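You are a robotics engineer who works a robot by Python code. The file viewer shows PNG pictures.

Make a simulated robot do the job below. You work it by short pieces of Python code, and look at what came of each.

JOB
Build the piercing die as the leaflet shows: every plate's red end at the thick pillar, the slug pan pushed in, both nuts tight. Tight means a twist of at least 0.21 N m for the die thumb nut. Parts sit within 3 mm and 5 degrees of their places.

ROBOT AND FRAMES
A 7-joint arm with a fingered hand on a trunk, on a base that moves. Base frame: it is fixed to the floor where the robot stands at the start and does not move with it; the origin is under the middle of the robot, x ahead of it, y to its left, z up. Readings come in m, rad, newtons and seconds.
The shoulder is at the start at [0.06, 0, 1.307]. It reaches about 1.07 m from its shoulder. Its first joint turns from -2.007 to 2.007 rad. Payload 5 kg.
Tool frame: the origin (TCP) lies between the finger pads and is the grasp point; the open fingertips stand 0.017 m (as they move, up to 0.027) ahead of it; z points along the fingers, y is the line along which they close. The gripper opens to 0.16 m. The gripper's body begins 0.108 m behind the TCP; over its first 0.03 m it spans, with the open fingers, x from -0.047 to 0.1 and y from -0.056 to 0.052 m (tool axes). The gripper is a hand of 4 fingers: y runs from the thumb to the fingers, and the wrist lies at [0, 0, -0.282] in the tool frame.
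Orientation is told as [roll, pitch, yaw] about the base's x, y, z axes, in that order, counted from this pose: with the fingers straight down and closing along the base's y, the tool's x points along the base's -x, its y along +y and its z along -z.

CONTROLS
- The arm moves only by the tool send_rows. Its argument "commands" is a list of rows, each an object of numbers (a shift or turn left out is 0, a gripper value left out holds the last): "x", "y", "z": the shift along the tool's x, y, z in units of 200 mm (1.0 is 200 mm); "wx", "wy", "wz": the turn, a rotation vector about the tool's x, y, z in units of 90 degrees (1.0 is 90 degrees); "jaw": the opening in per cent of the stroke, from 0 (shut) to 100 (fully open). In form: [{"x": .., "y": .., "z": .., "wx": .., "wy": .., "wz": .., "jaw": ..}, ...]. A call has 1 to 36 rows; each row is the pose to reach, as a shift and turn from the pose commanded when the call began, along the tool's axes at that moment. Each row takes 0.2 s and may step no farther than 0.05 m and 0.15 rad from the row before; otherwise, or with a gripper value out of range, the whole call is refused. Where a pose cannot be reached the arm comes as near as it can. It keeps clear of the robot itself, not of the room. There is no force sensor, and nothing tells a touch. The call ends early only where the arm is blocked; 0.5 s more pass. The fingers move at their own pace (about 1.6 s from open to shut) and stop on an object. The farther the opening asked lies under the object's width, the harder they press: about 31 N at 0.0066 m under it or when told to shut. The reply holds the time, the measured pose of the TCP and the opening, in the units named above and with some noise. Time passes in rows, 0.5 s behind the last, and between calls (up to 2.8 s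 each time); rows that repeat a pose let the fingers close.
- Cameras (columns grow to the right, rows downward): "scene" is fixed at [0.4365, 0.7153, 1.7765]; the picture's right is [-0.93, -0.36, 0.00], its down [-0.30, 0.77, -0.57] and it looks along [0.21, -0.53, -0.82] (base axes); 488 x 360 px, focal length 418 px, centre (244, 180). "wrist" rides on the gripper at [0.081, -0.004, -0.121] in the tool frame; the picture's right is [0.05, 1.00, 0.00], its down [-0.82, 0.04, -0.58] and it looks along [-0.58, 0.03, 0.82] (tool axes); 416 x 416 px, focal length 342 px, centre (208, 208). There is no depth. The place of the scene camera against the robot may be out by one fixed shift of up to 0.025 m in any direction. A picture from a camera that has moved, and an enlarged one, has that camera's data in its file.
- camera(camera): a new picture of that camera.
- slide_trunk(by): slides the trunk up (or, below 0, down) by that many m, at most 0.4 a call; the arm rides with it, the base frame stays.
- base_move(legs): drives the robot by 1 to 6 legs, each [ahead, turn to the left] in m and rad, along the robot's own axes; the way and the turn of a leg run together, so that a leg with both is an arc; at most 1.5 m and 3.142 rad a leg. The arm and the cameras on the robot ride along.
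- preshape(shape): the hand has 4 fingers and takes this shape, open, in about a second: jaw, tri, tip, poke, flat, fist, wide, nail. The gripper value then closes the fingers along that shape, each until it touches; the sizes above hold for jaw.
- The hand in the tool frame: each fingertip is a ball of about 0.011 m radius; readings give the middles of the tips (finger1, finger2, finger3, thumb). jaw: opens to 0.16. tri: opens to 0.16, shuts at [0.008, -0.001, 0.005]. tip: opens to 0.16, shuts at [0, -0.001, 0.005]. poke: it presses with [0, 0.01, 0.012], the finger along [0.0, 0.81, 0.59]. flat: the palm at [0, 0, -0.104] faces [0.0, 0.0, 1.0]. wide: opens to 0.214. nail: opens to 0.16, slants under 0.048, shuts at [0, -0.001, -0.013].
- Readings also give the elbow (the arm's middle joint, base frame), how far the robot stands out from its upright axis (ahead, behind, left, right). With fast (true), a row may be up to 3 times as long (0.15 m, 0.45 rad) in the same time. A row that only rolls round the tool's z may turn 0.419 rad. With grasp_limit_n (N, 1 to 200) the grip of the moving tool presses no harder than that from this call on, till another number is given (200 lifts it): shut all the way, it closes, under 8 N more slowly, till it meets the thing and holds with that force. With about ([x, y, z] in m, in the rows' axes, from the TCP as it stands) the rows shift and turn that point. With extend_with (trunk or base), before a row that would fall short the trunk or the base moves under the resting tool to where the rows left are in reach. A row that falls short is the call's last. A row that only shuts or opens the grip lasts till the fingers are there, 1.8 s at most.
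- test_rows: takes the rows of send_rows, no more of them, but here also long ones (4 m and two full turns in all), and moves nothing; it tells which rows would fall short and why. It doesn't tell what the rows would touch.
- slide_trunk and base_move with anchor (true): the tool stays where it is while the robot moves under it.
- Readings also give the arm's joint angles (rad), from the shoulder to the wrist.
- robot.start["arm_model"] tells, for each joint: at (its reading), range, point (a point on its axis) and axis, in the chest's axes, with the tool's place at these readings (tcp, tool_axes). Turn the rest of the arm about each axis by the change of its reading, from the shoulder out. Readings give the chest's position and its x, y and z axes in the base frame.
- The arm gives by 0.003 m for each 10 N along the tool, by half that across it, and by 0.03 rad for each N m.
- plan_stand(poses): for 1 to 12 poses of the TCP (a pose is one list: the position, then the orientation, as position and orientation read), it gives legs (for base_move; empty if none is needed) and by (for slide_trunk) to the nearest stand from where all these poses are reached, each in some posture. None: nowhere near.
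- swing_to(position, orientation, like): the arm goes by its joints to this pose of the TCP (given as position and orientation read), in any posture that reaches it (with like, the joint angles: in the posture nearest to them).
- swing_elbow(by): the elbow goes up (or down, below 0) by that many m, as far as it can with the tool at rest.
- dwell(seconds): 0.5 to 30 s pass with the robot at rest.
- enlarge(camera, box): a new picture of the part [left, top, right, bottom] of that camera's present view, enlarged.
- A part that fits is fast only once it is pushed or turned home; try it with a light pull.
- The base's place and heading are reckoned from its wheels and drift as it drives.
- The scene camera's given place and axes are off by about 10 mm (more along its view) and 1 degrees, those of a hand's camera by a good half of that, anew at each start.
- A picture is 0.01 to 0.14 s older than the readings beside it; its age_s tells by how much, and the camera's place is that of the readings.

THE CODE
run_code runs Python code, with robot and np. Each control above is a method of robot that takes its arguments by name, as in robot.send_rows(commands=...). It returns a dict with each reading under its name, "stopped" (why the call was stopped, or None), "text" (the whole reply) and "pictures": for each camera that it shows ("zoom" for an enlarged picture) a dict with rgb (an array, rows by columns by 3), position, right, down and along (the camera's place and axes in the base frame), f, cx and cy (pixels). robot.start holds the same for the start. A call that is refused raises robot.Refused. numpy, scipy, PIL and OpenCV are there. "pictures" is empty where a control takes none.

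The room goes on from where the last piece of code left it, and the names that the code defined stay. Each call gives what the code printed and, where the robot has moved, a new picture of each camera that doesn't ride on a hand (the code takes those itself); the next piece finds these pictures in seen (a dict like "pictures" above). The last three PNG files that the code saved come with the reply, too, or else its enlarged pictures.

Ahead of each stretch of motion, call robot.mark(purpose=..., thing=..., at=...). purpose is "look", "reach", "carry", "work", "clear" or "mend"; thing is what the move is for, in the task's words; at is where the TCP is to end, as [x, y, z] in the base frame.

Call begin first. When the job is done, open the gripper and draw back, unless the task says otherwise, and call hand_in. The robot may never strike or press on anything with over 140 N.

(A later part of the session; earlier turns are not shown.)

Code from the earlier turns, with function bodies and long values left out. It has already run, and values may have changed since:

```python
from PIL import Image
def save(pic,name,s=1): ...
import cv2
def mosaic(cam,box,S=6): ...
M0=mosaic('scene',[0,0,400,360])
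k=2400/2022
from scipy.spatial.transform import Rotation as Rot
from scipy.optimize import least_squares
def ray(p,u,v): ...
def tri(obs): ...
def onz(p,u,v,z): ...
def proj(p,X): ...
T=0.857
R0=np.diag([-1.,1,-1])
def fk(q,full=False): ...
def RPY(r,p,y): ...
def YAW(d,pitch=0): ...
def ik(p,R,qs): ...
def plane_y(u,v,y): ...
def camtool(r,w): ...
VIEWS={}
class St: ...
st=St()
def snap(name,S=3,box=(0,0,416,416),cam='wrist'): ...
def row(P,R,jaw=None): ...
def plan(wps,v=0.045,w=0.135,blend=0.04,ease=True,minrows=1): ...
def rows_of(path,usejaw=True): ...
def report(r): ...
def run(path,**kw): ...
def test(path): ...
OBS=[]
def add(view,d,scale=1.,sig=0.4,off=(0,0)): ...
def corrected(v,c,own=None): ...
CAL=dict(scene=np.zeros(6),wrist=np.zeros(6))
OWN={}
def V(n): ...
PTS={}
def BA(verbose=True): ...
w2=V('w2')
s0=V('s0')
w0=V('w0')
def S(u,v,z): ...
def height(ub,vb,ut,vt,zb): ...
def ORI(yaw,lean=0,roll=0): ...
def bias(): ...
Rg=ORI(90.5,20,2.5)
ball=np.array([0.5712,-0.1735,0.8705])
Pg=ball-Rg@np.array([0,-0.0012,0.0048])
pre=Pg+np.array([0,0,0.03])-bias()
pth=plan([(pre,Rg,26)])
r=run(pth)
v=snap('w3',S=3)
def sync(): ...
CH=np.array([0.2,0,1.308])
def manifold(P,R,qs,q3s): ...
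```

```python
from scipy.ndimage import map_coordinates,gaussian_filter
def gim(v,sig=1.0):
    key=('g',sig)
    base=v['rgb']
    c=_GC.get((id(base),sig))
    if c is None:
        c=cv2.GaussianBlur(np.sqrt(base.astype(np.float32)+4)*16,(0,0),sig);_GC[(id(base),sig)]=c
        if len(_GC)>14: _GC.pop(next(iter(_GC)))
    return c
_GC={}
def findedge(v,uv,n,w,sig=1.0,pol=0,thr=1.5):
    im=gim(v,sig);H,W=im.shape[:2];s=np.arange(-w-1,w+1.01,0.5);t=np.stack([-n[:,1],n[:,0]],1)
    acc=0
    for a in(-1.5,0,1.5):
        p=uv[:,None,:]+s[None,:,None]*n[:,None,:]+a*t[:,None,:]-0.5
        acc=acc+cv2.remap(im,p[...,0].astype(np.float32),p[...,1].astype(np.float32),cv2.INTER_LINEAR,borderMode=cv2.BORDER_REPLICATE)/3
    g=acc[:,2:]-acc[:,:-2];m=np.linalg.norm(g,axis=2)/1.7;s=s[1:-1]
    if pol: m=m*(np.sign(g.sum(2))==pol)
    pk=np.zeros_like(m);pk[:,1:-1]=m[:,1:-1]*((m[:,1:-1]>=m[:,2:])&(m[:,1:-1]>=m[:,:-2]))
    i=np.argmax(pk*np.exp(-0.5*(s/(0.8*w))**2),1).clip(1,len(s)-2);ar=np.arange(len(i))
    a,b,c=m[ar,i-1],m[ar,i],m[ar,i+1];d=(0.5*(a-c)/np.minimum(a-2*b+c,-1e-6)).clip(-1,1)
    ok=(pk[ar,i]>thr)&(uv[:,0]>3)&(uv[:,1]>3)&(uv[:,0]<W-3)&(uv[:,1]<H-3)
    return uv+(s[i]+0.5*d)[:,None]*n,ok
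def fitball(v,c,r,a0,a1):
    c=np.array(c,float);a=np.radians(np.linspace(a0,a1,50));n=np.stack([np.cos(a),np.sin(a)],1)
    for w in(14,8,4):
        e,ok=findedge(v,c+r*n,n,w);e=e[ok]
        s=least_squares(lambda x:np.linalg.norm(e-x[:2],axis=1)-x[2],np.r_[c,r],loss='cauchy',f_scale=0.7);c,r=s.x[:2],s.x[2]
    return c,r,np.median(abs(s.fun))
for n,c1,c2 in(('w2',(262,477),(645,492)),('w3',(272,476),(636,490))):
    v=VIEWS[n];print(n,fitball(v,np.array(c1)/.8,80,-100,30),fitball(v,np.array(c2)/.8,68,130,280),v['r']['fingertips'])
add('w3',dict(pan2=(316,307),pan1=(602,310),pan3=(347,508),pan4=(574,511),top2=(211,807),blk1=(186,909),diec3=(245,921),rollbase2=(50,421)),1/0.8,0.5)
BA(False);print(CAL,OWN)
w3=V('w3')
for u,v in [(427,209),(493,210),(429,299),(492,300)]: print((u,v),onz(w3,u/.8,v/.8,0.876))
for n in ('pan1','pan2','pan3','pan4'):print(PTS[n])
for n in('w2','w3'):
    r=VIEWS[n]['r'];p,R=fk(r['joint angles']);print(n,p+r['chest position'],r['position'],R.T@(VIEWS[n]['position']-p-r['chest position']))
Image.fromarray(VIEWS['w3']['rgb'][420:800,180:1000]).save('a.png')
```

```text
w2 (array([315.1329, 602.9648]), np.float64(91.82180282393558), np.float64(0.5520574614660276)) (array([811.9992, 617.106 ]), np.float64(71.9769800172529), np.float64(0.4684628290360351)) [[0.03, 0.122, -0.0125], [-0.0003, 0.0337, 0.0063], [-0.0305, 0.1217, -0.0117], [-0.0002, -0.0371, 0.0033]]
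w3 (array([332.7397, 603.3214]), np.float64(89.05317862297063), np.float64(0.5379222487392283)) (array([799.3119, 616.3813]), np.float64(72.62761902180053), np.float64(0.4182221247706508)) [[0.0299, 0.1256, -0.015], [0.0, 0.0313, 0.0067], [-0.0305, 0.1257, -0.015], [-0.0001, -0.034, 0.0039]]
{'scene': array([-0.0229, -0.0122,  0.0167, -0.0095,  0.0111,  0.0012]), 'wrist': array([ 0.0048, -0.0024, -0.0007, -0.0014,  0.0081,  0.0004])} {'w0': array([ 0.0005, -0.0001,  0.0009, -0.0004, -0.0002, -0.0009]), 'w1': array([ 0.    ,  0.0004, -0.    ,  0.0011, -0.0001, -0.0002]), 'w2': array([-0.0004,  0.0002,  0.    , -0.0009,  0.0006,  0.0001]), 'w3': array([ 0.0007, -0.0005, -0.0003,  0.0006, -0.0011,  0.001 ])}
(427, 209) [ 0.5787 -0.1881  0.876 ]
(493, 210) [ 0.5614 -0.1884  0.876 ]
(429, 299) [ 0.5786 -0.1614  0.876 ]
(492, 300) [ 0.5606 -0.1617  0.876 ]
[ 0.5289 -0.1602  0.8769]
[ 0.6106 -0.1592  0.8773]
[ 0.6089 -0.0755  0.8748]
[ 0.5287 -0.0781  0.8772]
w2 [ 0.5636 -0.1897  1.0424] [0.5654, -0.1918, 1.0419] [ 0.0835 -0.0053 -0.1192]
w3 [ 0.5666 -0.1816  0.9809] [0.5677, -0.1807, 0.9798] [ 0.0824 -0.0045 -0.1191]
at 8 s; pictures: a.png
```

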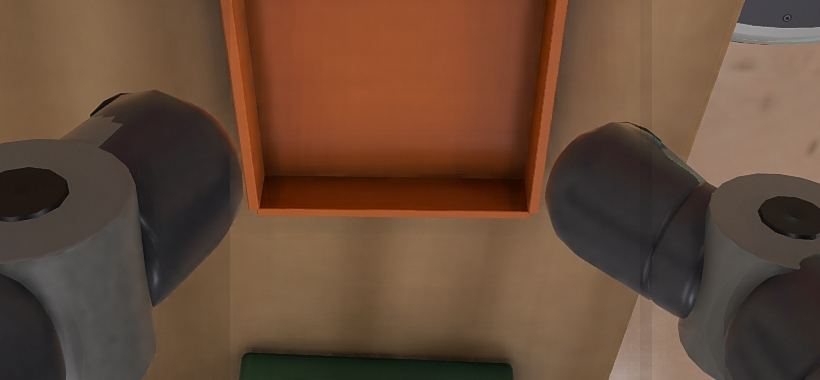

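```python
def camR(v): return np.stack([v['right'],v['down'],v['along']],1)
Rs_=[];ts_=[]
for n in('w0','w1','w2','w3'):
    v=VIEWS[n];R=RPY(*v['r']['orientation']);Rs_.append(R.T@camR(v));ts_.append(R.T@(v['position']-np.array(v['r']['position'])))
Rtc0=Rot.from_matrix(np.array(Rs_)).mean().as_matrix();ttc0=np.mean(ts_,0);print(ttc0)
def TC():
    c=CAL['wrist'];return Rtc0@Rot.from_rotvec(c[3:]).as_matrix(),ttc0+Rtc0@c[:3]
Rtc,ttc=TC();print(ttc,Rtc)
print('pinch centre by picture',ttc+Rtc@np.array([-0.0073,-0.002,0.150]))
def tool(v):
    Rtc,ttc=TC();R=camR(v)@Rtc.T;return v['position']-R@ttc,R
for n in('w2','w3'):print(tool(V(n))[0],VIEWS[n]['r']['position'])
def go(wps,chk=True,opts={},**kw):
    pth=plan(wps,**kw)
    if chk:
        t=robot.test_rows(commands=rows_of(pth))['text']
        if not t.startswith('every row'): print('NOT RUN',t);raise RuntimeError('short')
    return run(pth,**opts)
Rg=ORI(90.3,11,3)
ball=np.array([0.5700,-0.1748,0.8705])
Pg=ball-Rg@np.array([0,-0.0005,0.005]);print(Pg)
r=go([(Pg+[0,0,0.028],Rg,24)])
v=snap('w4',S=3);save(v,'b.png',0.8)
print(camtool(r,v),tool(V('w4'))[0])
```

```text
[ 0.0819 -0.0047 -0.1201]
[ 0.0844 -0.     -0.1193] [[ 0.0568 -0.8149 -0.5768]
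 [ 0.9984  0.0416  0.0396]
 [-0.0083 -0.5781  0.816 ]]
pinch centre by picture [-0.0009 -0.0014  0.0043]
[ 0.5638 -0.1914  1.0414] [0.5654, -0.1918, 1.0419]
[ 0.5672 -0.1825  0.9794] [0.5677, -0.1807, 0.9798]
[ 0.5698 -0.1758  0.8754]
t 9.2 stop None pos [0.5697, -0.1759, 0.904] err mm [-0.1 -0.1  0.6] rot err [ 0.001 -0.004 -0.001] gap 0.0378 q [1.552, 1.229, 1.014, 2.225, -1.646, 1.025, -2.988] chest [0.2009, -0.0011, 1.3076]
(array([ 0.0828, -0.0039, -0.1204]), array([0.0519, 0.9987, 0.0017]), array([-0.5756,  0.0286,  0.8174])) [ 0.5693 -0.1769  0.9041]
at 9 s; pictures: scene, b.png
```

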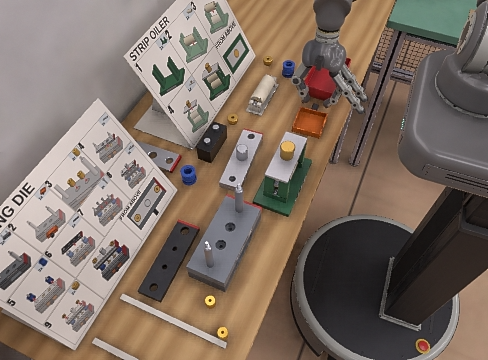

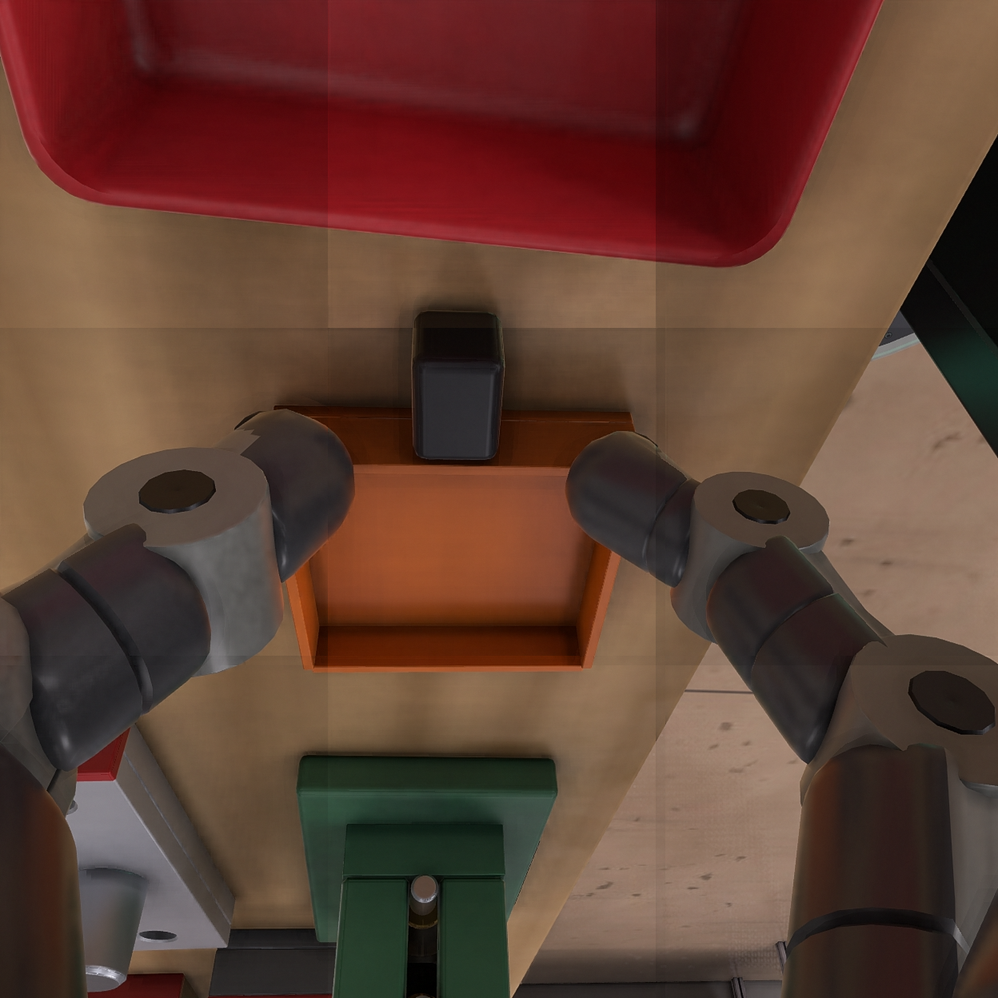

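```python
add('w4',dict(pan3=(311,671),pan4=(590,672),top2=(157,936)),1/0.8,0.5)
add('w4',dict(panb2=(274,406),panb1=(632,412),hfar=(457,460),hnear=(458,362),hlow=(458,311)),1/0.8,0.5)
add('w3',dict(panb2=(324,269),panb1=(596,273),hfar=(460,300),hnear=(460,209),hlow=(460,185)),1/0.8,0.5)
add('w2',dict(panb2=(352,289),panb1=(568,290),hfar=(458,305),hnear=(458,232),hlow=(458,217)),1/0.8,0.5)
add('w0',dict(panb2=(1073,847),panb1=(1122,577)),1,0.5)
BA(False);print(CAL,OWN['w4'])
for n in ('pan1','pan2','pan3','pan4','panb1','panb2','hfar','hnear','hlow'):print(n,PTS[n])
print(tool(V('w4')))
```

```text
{'scene': array([-0.0194, -0.0136,  0.0238, -0.0084,  0.0091,  0.0033]), 'wrist': array([ 0.0051, -0.0023, -0.    , -0.0006,  0.0073,  0.0008])} [-0.0001 -0.0002 -0.0004 -0.0006  0.0005  0.    ]
pan1 [ 0.5293 -0.1605  0.8778]
pan2 [ 0.6104 -0.1598  0.8785]
pan3 [ 0.6087 -0.0764  0.8762]
pan4 [ 0.5289 -0.0787  0.878 ]
panb1 [ 0.5292 -0.161   0.8593]
panb2 [ 0.6111 -0.1595  0.8587]
hfar [ 0.57   -0.161   0.8768]
hnear [ 0.5704 -0.188   0.8782]
hlow [ 0.5706 -0.1875  0.8607]
(array([ 0.5691, -0.1771,  0.9036]), array([[ 0.0045, -0.9989, -0.0463],
       [-0.9817, -0.0133,  0.1901],
       [-0.1905,  0.0446, -0.9807]]))
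at 9 s; pictures: none, as the robot has not moved
```

```python
def pinch(v=None,tips=None):
    P,R=tool(v);return P+R@np.array([0,-0.0005,0.005])
d=np.array([0.5702,-0.1745,0.8722])-pinch(V('w4'));print(d)
robot.mark(purpose='reach',thing='slug pan',at=(st.P+d).tolist())
pth=plan([(st.P+d,None,22)],v=0.02)
pth+=[(pth[-1][0],pth[-1][1],0.)]
r=run(pth,grasp_limit_n=28);print(r['fingertips'])
v=snap('w5',S=2)
robot.mark(purpose='carry',thing='slug pan',at=[0.505,0.327,0.89])
r=go([(st.P+[0,0,0.04],None,0)],v=0.025);print(r['fingertips'])
v=snap('w6',S=3);save(VIEWS['w5'],'a.png',0.8);save(v,'b.png',0.8)
```

```text
[ 0.0008  0.0017 -0.0264]
t 11.4 stop None pos [0.5716, -0.1747, 0.8806] err mm [ 1.  -0.6  3.6] rot err [-0.002 -0.012  0.001] gap 0.0195 q [1.524, 1.278, 0.965, 2.201, -1.709, 0.995, -2.946] chest [0.2007, -0.0009, 1.3103]
[[0.029, 0.1195, -0.0102], [-0.0004, 0.0169, 0.0063], [-0.03, 0.1197, -0.0098], [-0.0001, -0.0235, 0.0041]]
t 12.7 stop None pos [0.5703, -0.1752, 0.918] err mm [-0.3 -1.1  1. ] rot err [-0.002  0.001 -0.002] gap 0.0158 q [1.557, 1.206, 1.044, 2.236, -1.62, 1.047, -2.998] chest [0.1999, -0.0008, 1.3077]
[[0.0294, 0.1061, -0.0008], [-0.0003, 0.0136, 0.0053], [-0.0298, 0.1069, -0.0014], [-0.0003, -0.0203, 0.0033]]
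at 13 s; pictures: scene, a.png, b.png
```

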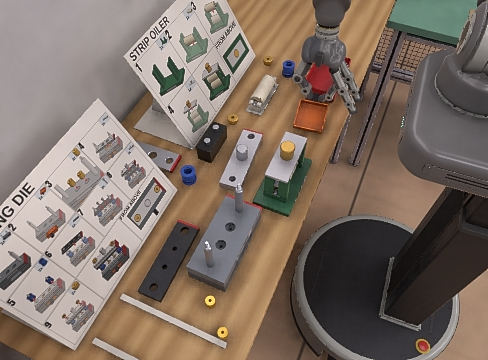

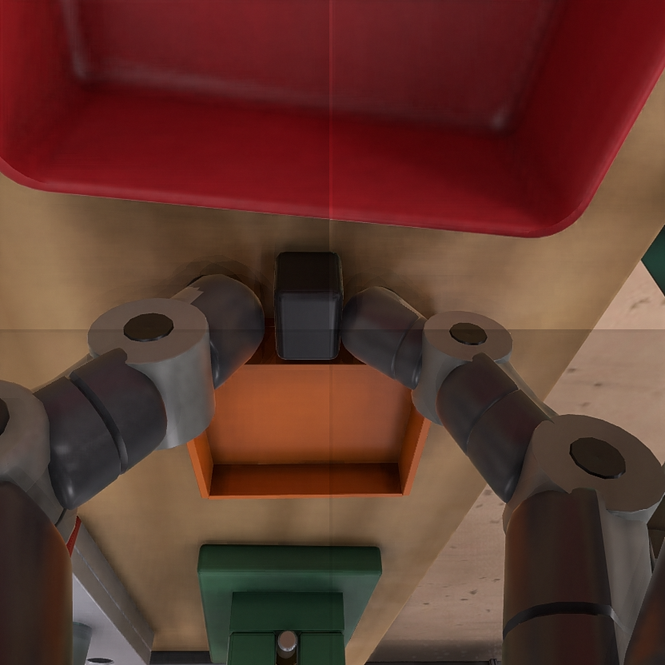

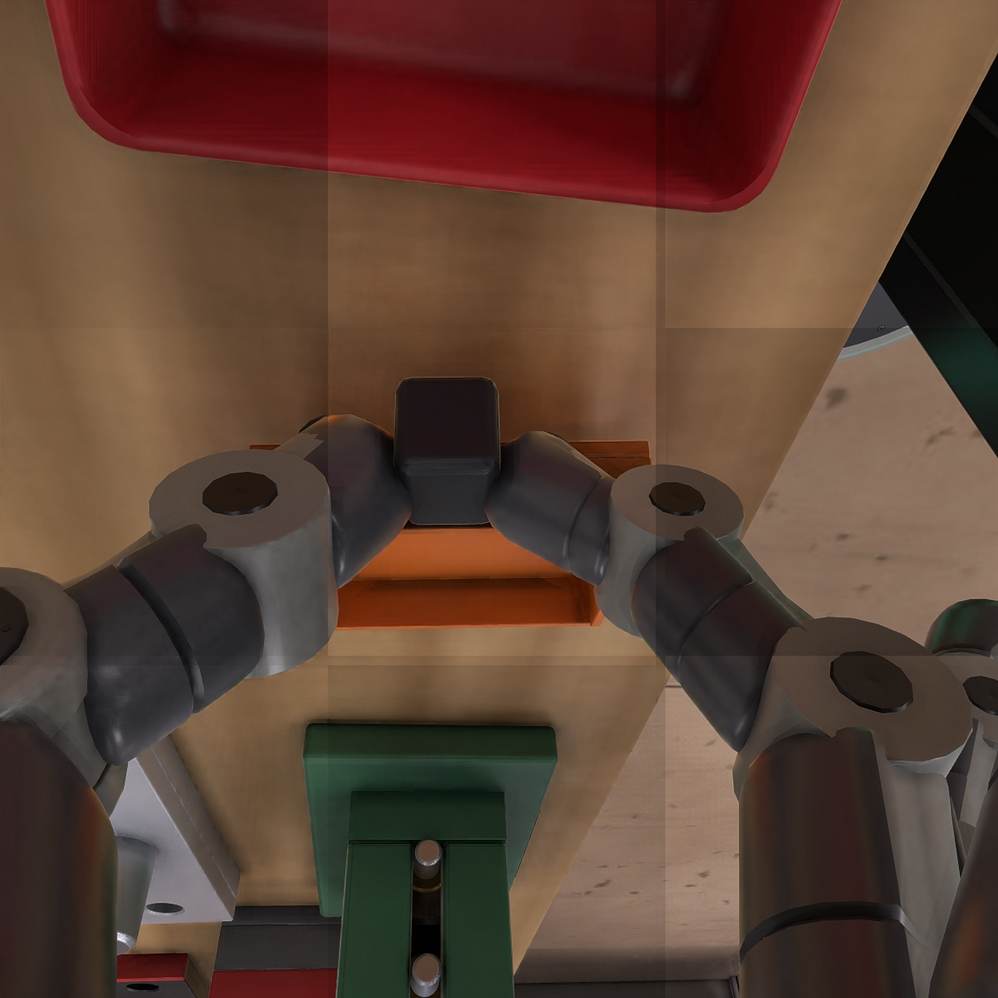

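```python
# pan model in its own frame: origin at front wall, bottom, middle; x into the slot, y left
def pose_fit(model,obs,R_init,t_init):
    def f(x):
        R=Rot.from_rotvec(x[3:]).as_matrix()@R_init
        return np.concatenate([(proj(v,x[:3]+R@np.array(model[n]))-[a,b])/(v['f']/380) for v,n,a,b in obs])
    s=least_squares(f,np.r_[t_init,0,0,0],x_scale=0.01);return s.x[:3],Rot.from_rotvec(s.x[3:]).as_matrix()@R_init,s.fun
PAN=dict(b2=(0,-.0409,0),b1=(0,.0409,0),t4=(.0822,.0402,.0192),hfar=(0,0,.0183),hnear=(-.0272,0,.019),hlow=(-.0272,0,.0015),tback=(.0828,0,.0192))
w6=V('w6')
t,R,e=pose_fit(PAN,[(w6,n,a/.8,b/.8) for n,a,b in[('b2',250,446),('b1',649,441),('t4',597,626),('hfar',449,525),('hnear',447,467),('hlow',447,378)]],Rot.from_euler('z',90,degrees=True).as_matrix(),[0.57,-0.16,0.89])
print(t,Rot.from_matrix(R).as_euler('xyz',degrees=True),e.round(1));print('far bottom',t+R@[.083,0,0],'pinch in pan',R.T@(pinch(w6)-t))
s=snap('s6',S=6,box=(285,55,375,145),cam='scene');save(s,'a.png',1.5)
```

```text
[ 0.5735 -0.1649  0.8937] [ 0.7655 20.5851 93.3447] [-0.1 -0.8 -0.6 -0.9 -0.   0.8  1.  -0.2 -0.1  1.  -0.2  0.2]
far bottom [ 0.569  -0.0873  0.8645] pinch in pan [-0.0146  0.0027  0.0159]
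at 13 s; pictures: a.png
```

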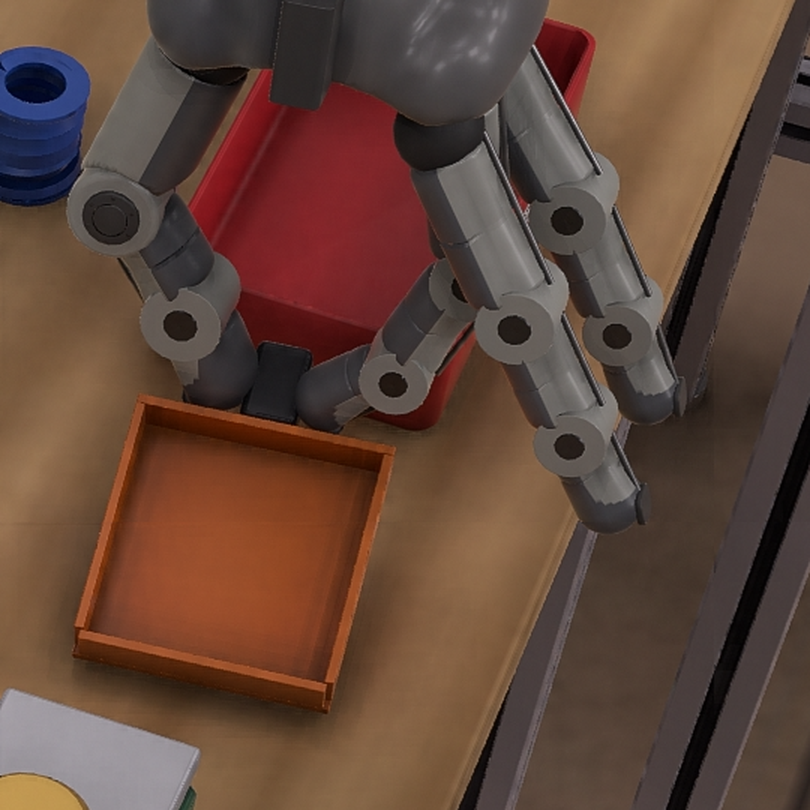

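```python
P6,R6=tool(w6);panH=(R6.T@(t-P6),R6.T@R);print(panH[0],Rot.from_matrix(panH[1].T).as_euler('xyz',degrees=True))
def RZ(d): return Rot.from_euler('z',d,degrees=True).as_matrix()
r=go([([0.567,-0.17,0.97],ORI(75,20,3),0),([0.545,-0.12,1.04],RZ(45)@panH[1].T,0)],w=0.11,v=0.035,opts=dict(grasp_limit_n=200));print(r['fingertips'])
v=snap('w7',S=3);save(v,'b.png',0.8)
```

```text
[-0.0043 -0.0036  0.0261] [176.5284  31.5741 176.8073]
t 15.6 stop None pos [0.5437, -0.1209, 1.041] err mm [-1.3 -0.9  1. ] rot err [0.003 0.003 0.001] gap 0.0158 q [1.957, 0.77, 1.131, 2.56, -0.524, 0.403, -2.934] chest [0.1998, -0.0011, 1.3076]
[[0.0304, 0.0969, 0.0039], [-0.0003, 0.0136, 0.0053], [-0.0298, 0.1069, -0.0014], [-0.0003, -0.0203, 0.0033]]
at 16 s; pictures: scene, b.png
```

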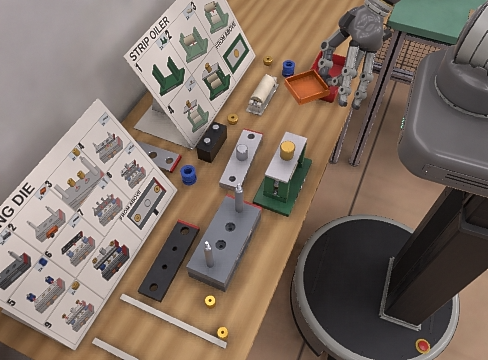

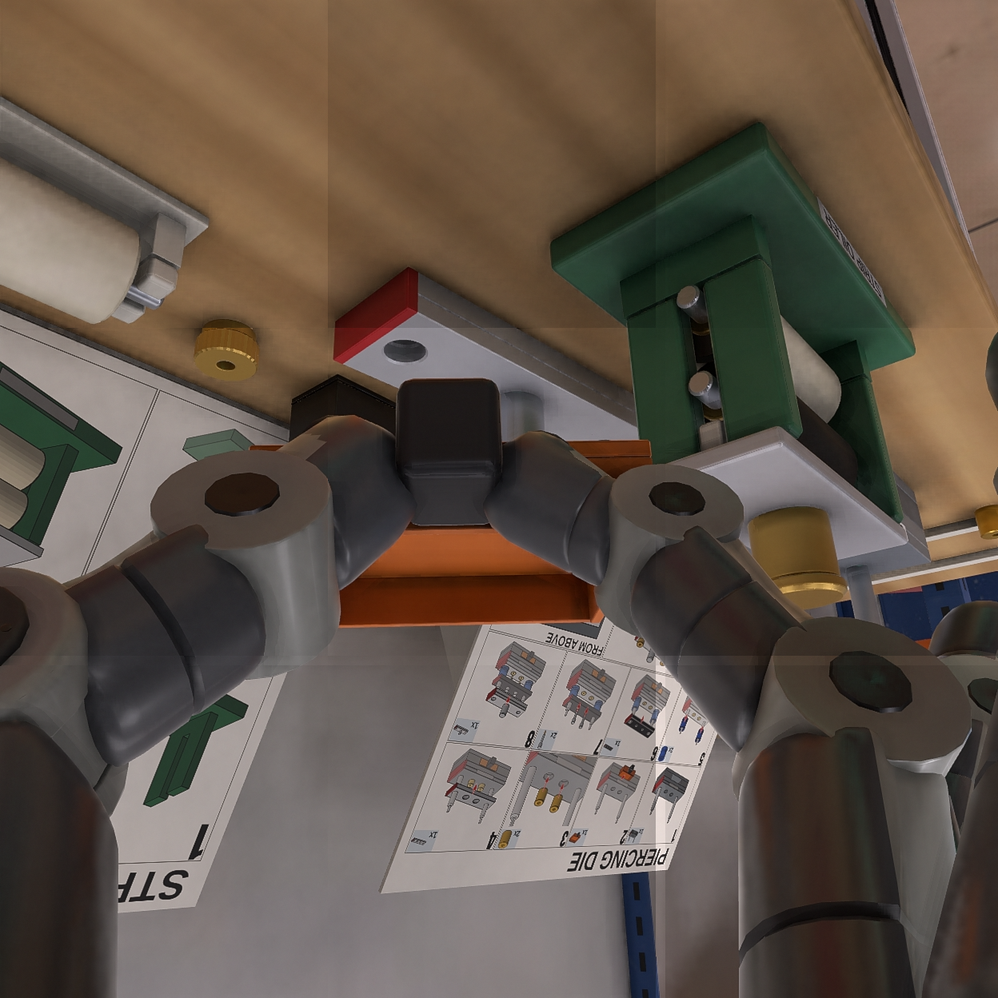

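```python
Rl=panH[1].T
def lean_by(R,d): # extra lean about the hand's own y
    return R@Rot.from_euler('y',d,degrees=True).as_matrix()
Rins=RZ(-3.1)@Rl
print(Rins[:,2],lean_by(Rins,10)[:,2])
wps=[([0.63,0.02,1.09],lean_by(RZ(15)@Rl,14),0),([0.59,0.26,1.09],lean_by(RZ(0)@Rl,10),0),([0.485,0.328,1.03],Rins,0),([0.485,0.328,0.955],Rins,0)]
pth=plan(wps,v=0.04,w=0.11);print(len(pth))
test(pth+[(np.array([0.49,0.328,0.89]),Rins,0),(np.array([0.59,0.322,0.89]),Rins,0)])
```

```text
[ 0.5261  0.0029 -0.8504] [ 0.3711  0.0191 -0.9284]
19
would fall short: row 1, 2, 3, 4, 5, 6, 7, 8, 9, 10, 11, 12, 13, 14, 15, 16, 17, 18, 19, 20, 21 (row 1: joint 1, 4 at its end (1 is at the shoulder); short by 0.016 m and 0.052 rad; another posture of the arm reaches the last pose; with extend_with the robot looks for a place from which the rows are in reach)
fingertips at the last pose, as now bent (base frame): [[0.574, 0.421, 0.876], [0.593, 0.336, 0.887], [0.623, 0.426, 0.913], [0.589, 0.302, 0.887]]
at 16 s; pictures: scene
```

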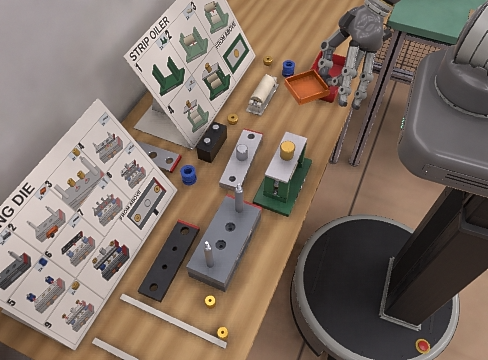

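```python
wps=[([0.62,-0.10,1.07],lean_by(RZ(32)@Rl,12),0),([0.665,0.08,1.09],lean_by(RZ(8)@Rl,16),0),([0.60,0.28,1.09],lean_by(RZ(-2)@Rl,12),0),([0.485,0.328,1.04],Rins,0),([0.485,0.328,0.955],Rins,0)]
pth=plan(wps,v=0.04,w=0.11,blend=0.07);print(len(pth))
t=robot.test_rows(commands=rows_of(pth+[(np.array([0.49,0.328,0.89]),Rins,0),(np.array([0.59,0.322,0.89]),Rins,0)]))['text'];print(t)
if t.startswith('every'):
    r=run(pth);print(r['fingertips'])
    v=snap('w8',S=3);save(v,'b.png',0.8)
```

```text
20
every row is in reach
fingertips at the last pose, as now bent (base frame): [[0.574, 0.421, 0.876], [0.593, 0.336, 0.887], [0.623, 0.426, 0.913], [0.589, 0.302, 0.887]]
t 20.2 stop None pos [0.4837, 0.3279, 0.9557] err mm [-1.3 -0.1  0.7] rot err [0.002 0.002 0.007] gap 0.0156 q [-0.824, 0.764, 0.524, 2.409, -2.061, 1.03, 1.189] chest [0.2007, 0.0002, 1.309]
[[0.0304, 0.0969, 0.0039], [-0.0003, 0.0136, 0.0053], [-0.0298, 0.1069, -0.0014], [-0.0003, -0.0203, 0.0033]]
at 20 s; pictures: scene, b.png
```

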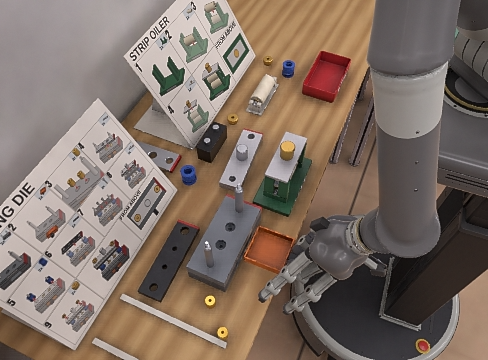

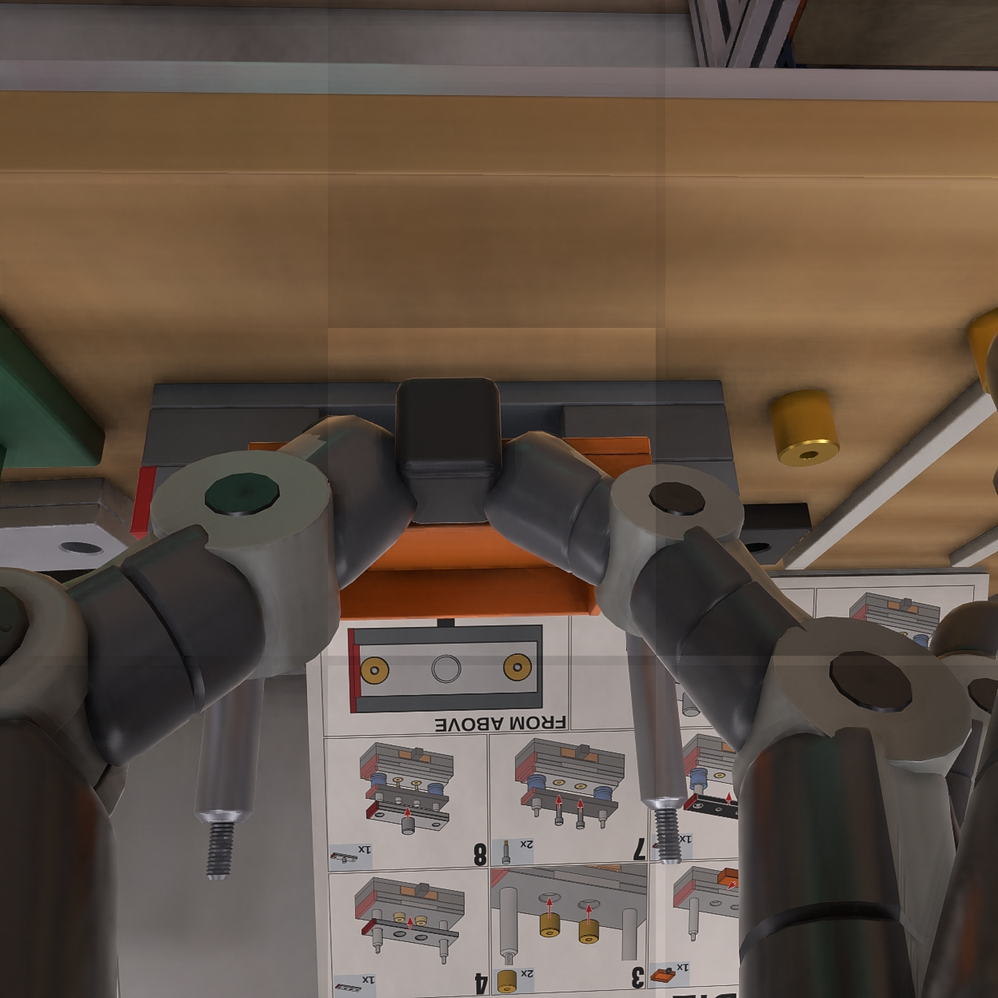

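```python
s8=snap('s8',S=6,box=(180,175,320,310),cam='scene')
Image.fromarray(s8['rgb']).resize((1260,1215),Image.LANCZOS).save('a.png')
w8b=snap('w8b',S=6,box=(50,140,360,270))
Image.fromarray(w8b['rgb']).save('b.png')
```

```text
at 20 s; pictures: a.png, b.png
```

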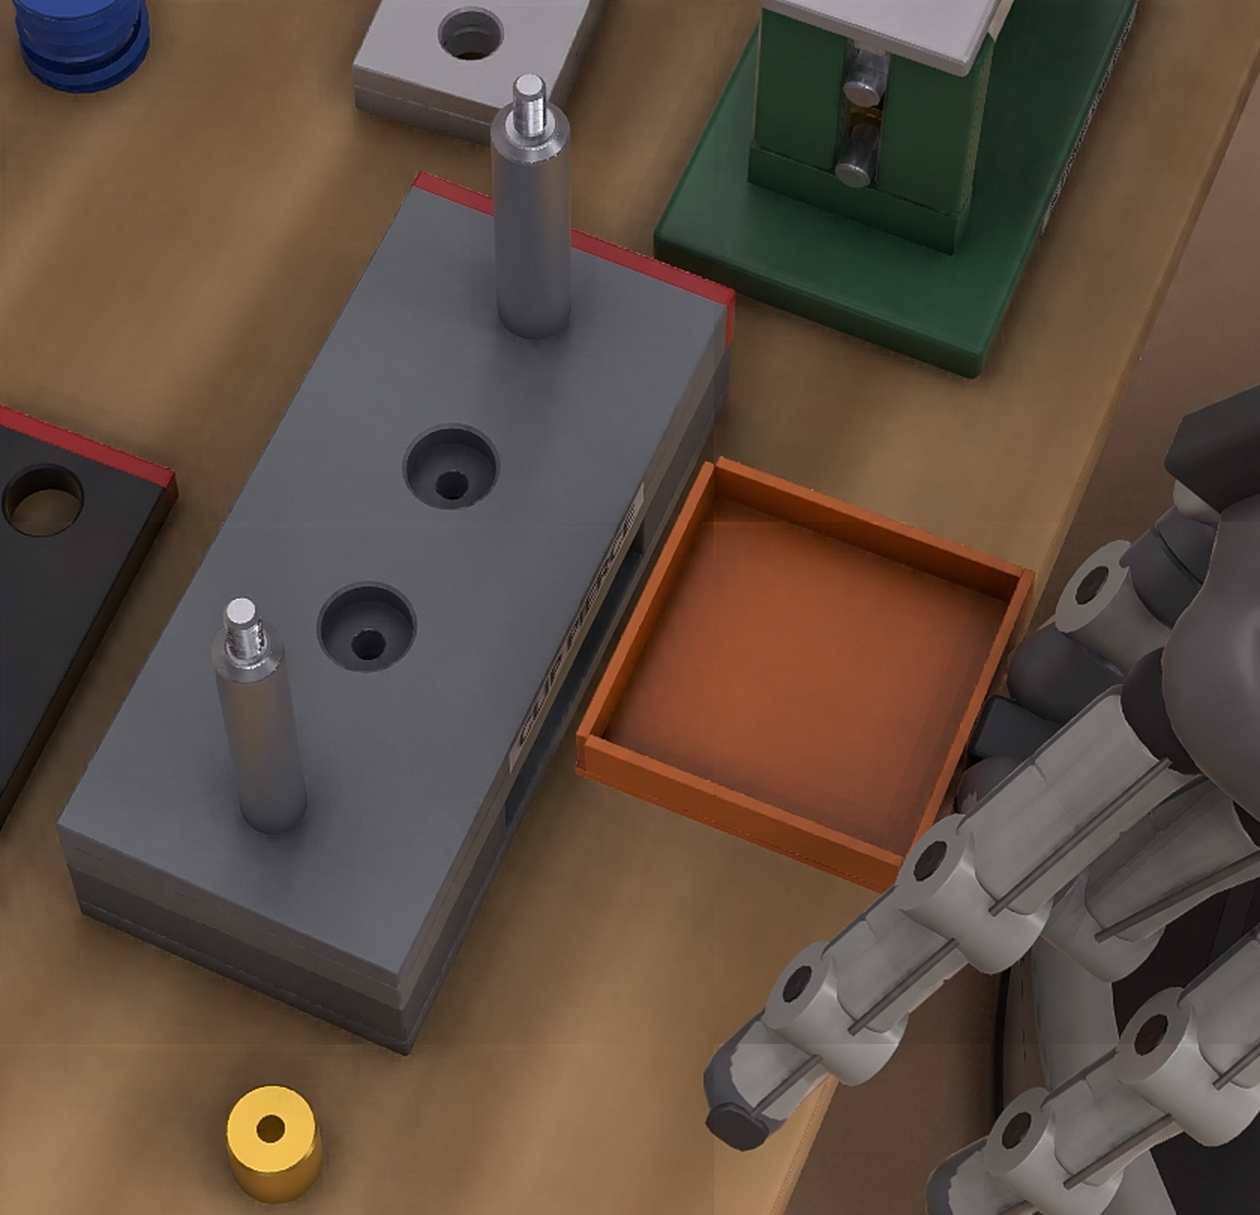

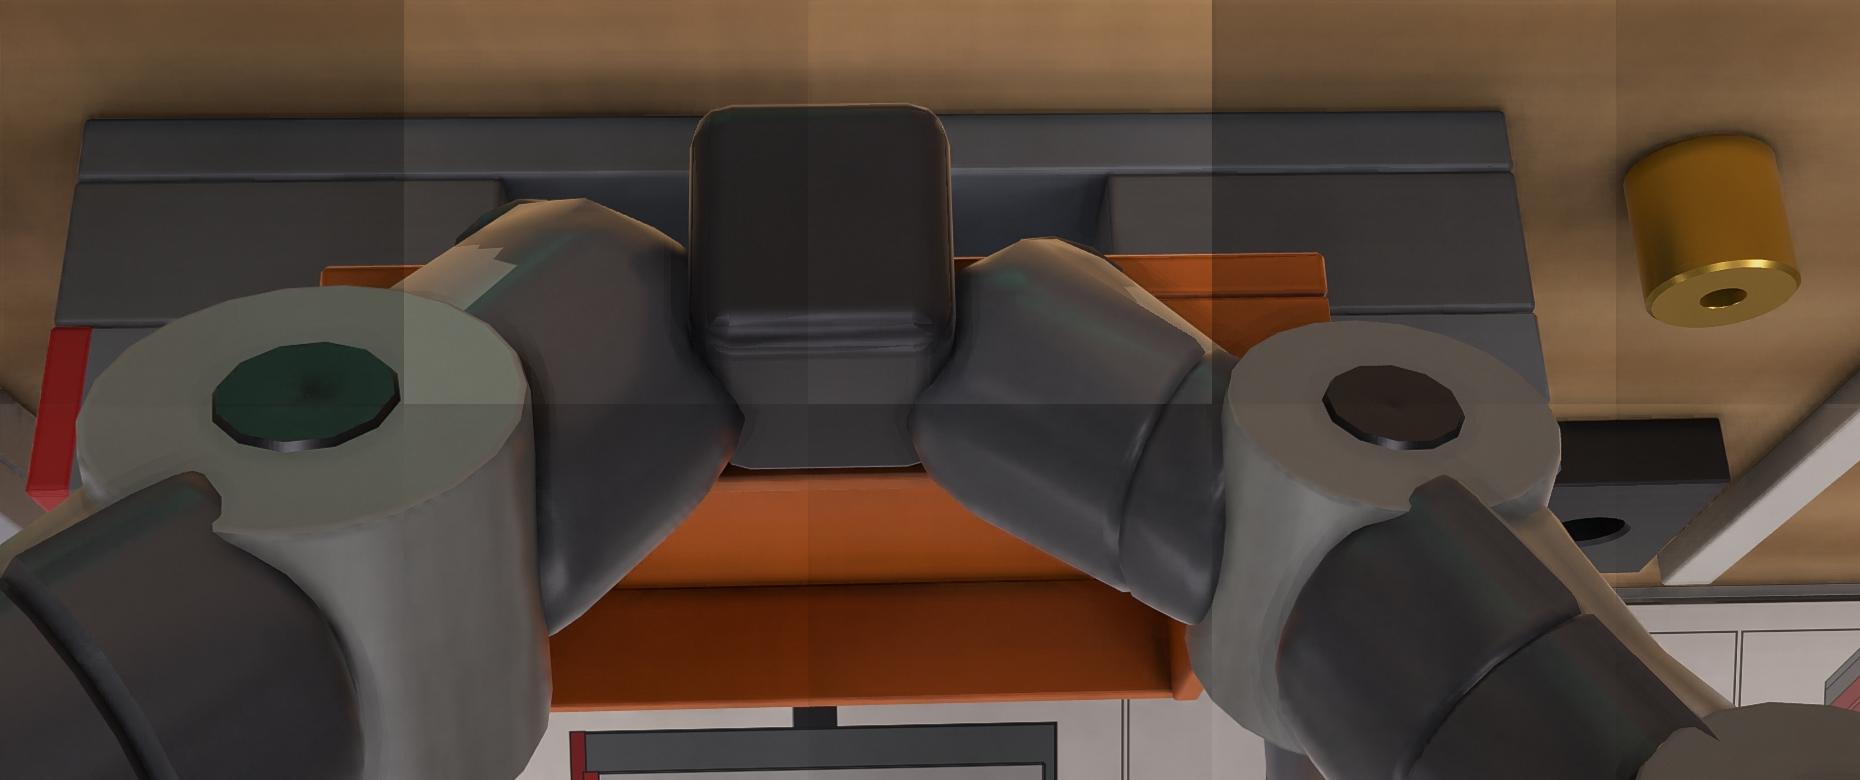

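```python
def sub(view,parent):
    """express a crop's pixel in the parent view of the same shot"""
    a,b=VIEWS[view],VIEWS[parent]
    return lambda d:{n:((u-a['cx'])/a['f']*b['f']+b['cx'],(v-a['cy'])/a['f']*b['f']+b['cy']) for n,(u,v) in d.items()}
f8=sub('w8b','w8')
add('w8',f8(dict(dbf=(1505,111),redf=(26,491),slotR=(1108,175),slotL=(502,180),bt1=(1723,298),blkc2=(1730,480),dbr=(86,120),dmidR=(1535,313),dmidL=(53,327))),1,0.3)
add('w8',dict(stud1=(217,877),stud2=(668,860),top2=(81,547)),1/.8,0.5)
add('s8',dict(dbf=(408,1055),redf=(736,293),slotR=(505,829),bt1=(270,1128),stud1=(529,86),stud2=(240,610),dmidR=(403,1006)),1/1.5,0.25)
add('s0',dict(blkc2=(813,1519)),k,0.3)
add('w7',dict(nutB=(228,366),tophole=(405,351),rollbase2=(209,216),oilb1=(762,122),oilb2=(551,240)),1/.8,0.5)
add('w4',dict(oilb1=(555,759),oilb2=(301,756)),1/.8,0.7);add('w3',dict(oilb1=(554,627),oilb2=(337,619)),1/.8,0.7)
single=[o for o in OBS if o[1] in('slotL','dbr','dmidL')];OBS[:]=[o for o in OBS if o not in single]
BA(False);print(CAL,OWN['w8'],OWN['w7'])
def resid(names):
    for n in names: print(n,PTS[n],[(o[0],((proj(V(o[0]),PTS[n])-o[2:4])/(VIEWS[o[0]]['f']/380)).round(1).tolist()) for o in OBS if o[1]==n])
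resid(['dbf','redf','slotR','dmidR','bt1','stud1','stud2','blkc2','top2','tophole','nutB','oilb1','diec3'])
for o in single: print(o[1],onz(V('w8'),o[2],o[3],{'slotL':PTS['slotR'][2],'dbr':PTS['dbf'][2],'dmidL':PTS['dmidR'][2]}[o[1]]))
print(tool(V('w8'))[0],st.P)
```

```text
{'scene': array([-0.0082, -0.0139,  0.0359, -0.0054,  0.002 ,  0.0038]), 'wrist': array([ 0.0043, -0.0021,  0.0002, -0.0017,  0.0118, -0.0018])} [ 0.      0.0004 -0.0003  0.0003  0.0004  0.0011] [ 0.0001  0.      0.0004 -0.0002 -0.0012  0.0007]
dbf [0.6052 0.4149 0.8624] [('w8', [0.0, -0.0]), ('s8', [-0.0, -0.1])]
redf [0.5937 0.2161 0.9178] [('w8', [0.1, -0.0]), ('s8', [0.1, -0.2])]
slotR [0.6026 0.3572 0.8721] [('w8', [-0.1, 0.0]), ('s8', [-0.0, 0.4])]
dmidR [0.6052 0.4146 0.8944] [('w8', [-0.0, 0.0]), ('s8', [0.0, 0.1])]
bt1 [0.6252 0.4489 0.8836] [('w8', [0.1, -0.0]), ('s8', [-0.0, -0.1])]
stud1 [0.6411 0.2387 1.0196] [('w8', [-0.0, 0.0]), ('s8', [-0.0, 0.0])]
stud2 [0.6497 0.3859 1.0191] [('w8', [-0.0, 0.0]), ('s8', [-0.0, 0.0])]
blkc2 [0.7242 0.4845 0.8754] [('w8', [0.0, -0.0]), ('s0', [-0.0, -0.1])]
top2 [0.6975 0.1439 0.8828] [('s0', [0.0, -0.0]), ('w2', [0.0, 0.2]), ('w3', [-0.1, -0.1]), ('w4', [0.1, -0.0]), ('w8', [-0.0, -0.0])]
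tophole [ 0.7017 -0.0028  0.8833] [('s0', [0.0, -0.0]), ('w0', [-0.1, 0.2]), ('w1', [0.1, 0.0]), ('w7', [0.2, -0.1])]
nutB [ 0.7753 -0.0526  0.8797] [('s0', [0.1, -0.1]), ('w0', [0.2, -0.0]), ('w1', [0.5, 0.4]), ('w7', [-0.2, -0.3])]
oilb1 [0.5259 0.0133 0.8612] [('w7', [0.0, -0.8]), ('w4', [-0.4, 0.5]), ('w3', [-0.3, 0.5])]
diec3 [0.684  0.2126 0.9173] [('s0', [0.1, 0.1]), ('w2', [-0.1, -0.8]), ('w3', [0.0, 0.8])]
slotL [0.5982 0.2733 0.8721]
dbr [0.5947 0.2158 0.8624]
dmidL [0.5941 0.216  0.8944]
[0.4839 0.3284 0.9568] [0.485 0.328 0.955]
at 20 s; pictures: none, as the robot has not moved
```

```python
resid(['pan1','pan2','pan3','pan4','panb1','panb2','hfar','hnear','hlow'])
s8=V('s8');w8=V('w8')
pw=f8(dict(b2=(321,267),b1=(1324,253),t4=(1199,699),hlow=(820,104),hfar=(826,467)))
ps={n:(u/1.5,v/1.5) for n,(u,v) in dict(t2=(1033,571),t3=(722,458),t4=(588,736),b4=(577,771),bk4=(578,733),bk3=(705,463)).items()}
def panmodel(W,L,H): return dict(b2=(0,-W/2,0),b1=(0,W/2,0),t2=(0,-W/2,H),t3=(L-.003,-W/2,H),t4=(L-.003,W/2,H),b4=(L,W/2,0),bk4=(L,W/2-.0015,H-.001),bk3=(L,-W/2+.0015,H-.001),hfar=(0,0,H-.001),hlow=(-.0265,0,.001))
def fitpan(obs,t0,R0_):
    def f(x):
        R=Rot.from_rotvec(x[3:6]).as_matrix()@R0_;m=panmodel(*x[6:])
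        return np.r_[np.concatenate([(proj(v,x[:3]+R@np.array(m[n]))-ab)/(v['f']/380) for v,n,ab in obs]),(x[6:]-[.081,.083,.019])/.002*0.3]
    s=least_squares(f,np.r_[t0,0,0,0,.081,.083,.019],x_scale=0.01);return s.x[:3],Rot.from_rotvec(s.x[3:6]).as_matrix()@R0_,s.x[6:],s.fun
obs=[(w8,n,ab) for n,ab in pw.items() if n!='hlow']+[(s8,n,ab) for n,ab in ps.items()]
t,R,dim,e=fitpan(obs,[0.5,0.33,0.94],RZ(-3))
print(t,Rot.from_matrix(R).as_euler('xyz',degrees=True),dim,e.round(1))
print('far bottom',t+R@[dim[1],0,0],'pinch',R.T@(pinch(w8)-t))
```

```text
pan1 [ 0.5294 -0.1609  0.8794] [('s0', [0.2, -0.1]), ('w0', [0.4, 0.3]), ('w2', [-0.1, 0.4]), ('w3', [0.2, -1.1])]
pan2 [ 0.6099 -0.1601  0.8806] [('s0', [-0.2, -0.5]), ('w0', [-0.0, 0.2]), ('w1', [0.8, 0.3]), ('w2', [0.1, 0.6]), ('w3', [0.2, -1.7])]
pan3 [ 0.6079 -0.0771  0.878 ] [('s0', [-0.1, 0.7]), ('w0', [-0.2, 0.3]), ('w1', [-1.7, 0.0]), ('w2', [-0.3, 0.6]), ('w3', [0.8, -0.1]), ('w4', [0.1, 0.1])]
pan4 [ 0.5287 -0.0797  0.8798] [('s0', [0.2, -0.2]), ('w0', [0.0, -0.8]), ('w2', [-0.1, 0.0]), ('w3', [-0.3, -0.2]), ('w4', [-0.0, 0.2])]
panb1 [ 0.5294 -0.1614  0.8611] [('w4', [-0.0, -0.0]), ('w3', [-0.0, 0.5]), ('w2', [-0.1, -0.5]), ('w0', [-0.1, -0.2])]
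panb2 [ 0.6106 -0.1597  0.8606] [('w4', [-0.0, -0.1]), ('w3', [-0.2, 0.1]), ('w2', [0.3, -0.1]), ('w0', [0.0, 0.1])]
hfar [ 0.5699 -0.1613  0.8784] [('w4', [-0.2, 0.0]), ('w3', [-0.1, 0.1]), ('w2', [0.6, -0.1])]
hnear [ 0.5704 -0.1881  0.8798] [('w4', [0.5, -0.2]), ('w3', [-0.4, 1.0]), ('w2', [-0.3, -0.4])]
hlow [ 0.5705 -0.1877  0.8626] [('w4', [-0.1, 0.1]), ('w3', [-0.0, -0.2]), ('w2', [0.3, 0.1])]
[0.4975 0.3248 0.9384] [ 0.0696  2.3138 -2.4984] [0.0804 0.0827 0.0186] [-0.1 -0.1 -0.3  0.1 -0.1  0.1  0.3 -0.   0.3  0.1 -0.2 -0.1 -0.2  0.8  0.   0.3 -0.1  0.3  0.1 -0.3 -0.1 -0.1 -0.1]
far bottom [0.58   0.3212 0.9351] pinch [-0.0117  0.0027  0.0136]
at 20 s; pictures: none, as the robot has not moved
```

```python
def move_obj(t,R,t2,R2):
    """commanded pose that takes a held thing from (t,R) to (t2,R2)"""
    dR=R2@R.T;P=tool(V(st.view))[0]
    return st.P+(t2+dR@(P-t)-P),dR@st.R
st.view='w8'
DY=-3.02;dx=RZ(DY)[:,0];slot=np.array([0.6004,0.3153,0.8721])
Rp=RZ(DY)@Rot.from_euler('y',-0.4,degrees=True).as_matrix()
Pn,Rn=move_obj(t,R,slot-0.088*dx+[0,0,0.0022],Rp);print(Pn)
robot.mark(purpose='carry',thing='slug pan',at=Pn.tolist())
r=go([(Pn+[-0.008,0,0.02],Rn,0),(Pn,Rn,0)],v=0.02);print(r['fingertips'])
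s9=snap('s9',S=6,box=(215,205,300,285),cam='scene')
Image.fromarray(s9['rgb']).resize((1020,960),Image.LANCZOS).save('a.png')
v=snap('w9',S=3);Image.fromarray(v['rgb'][380:1000]).save('b.png')
```

```text
[0.4992 0.3234 0.8902]
t 21.8 stop None pos [0.4984, 0.323, 0.8903] err mm [-0.8 -0.4  0.1] rot err [0.004 0.002 0.003] gap 0.0156 q [-0.894, 0.974, 0.412, 2.328, -2.265, 1.121, 1.326] chest [0.2007, 0.0005, 1.309]
[[0.0304, 0.0969, 0.0039], [-0.0003, 0.0136, 0.0053], [-0.0298, 0.1069, -0.0014], [-0.0003, -0.0203, 0.0033]]
at 22 s; pictures: scene, a.png, b.png
```

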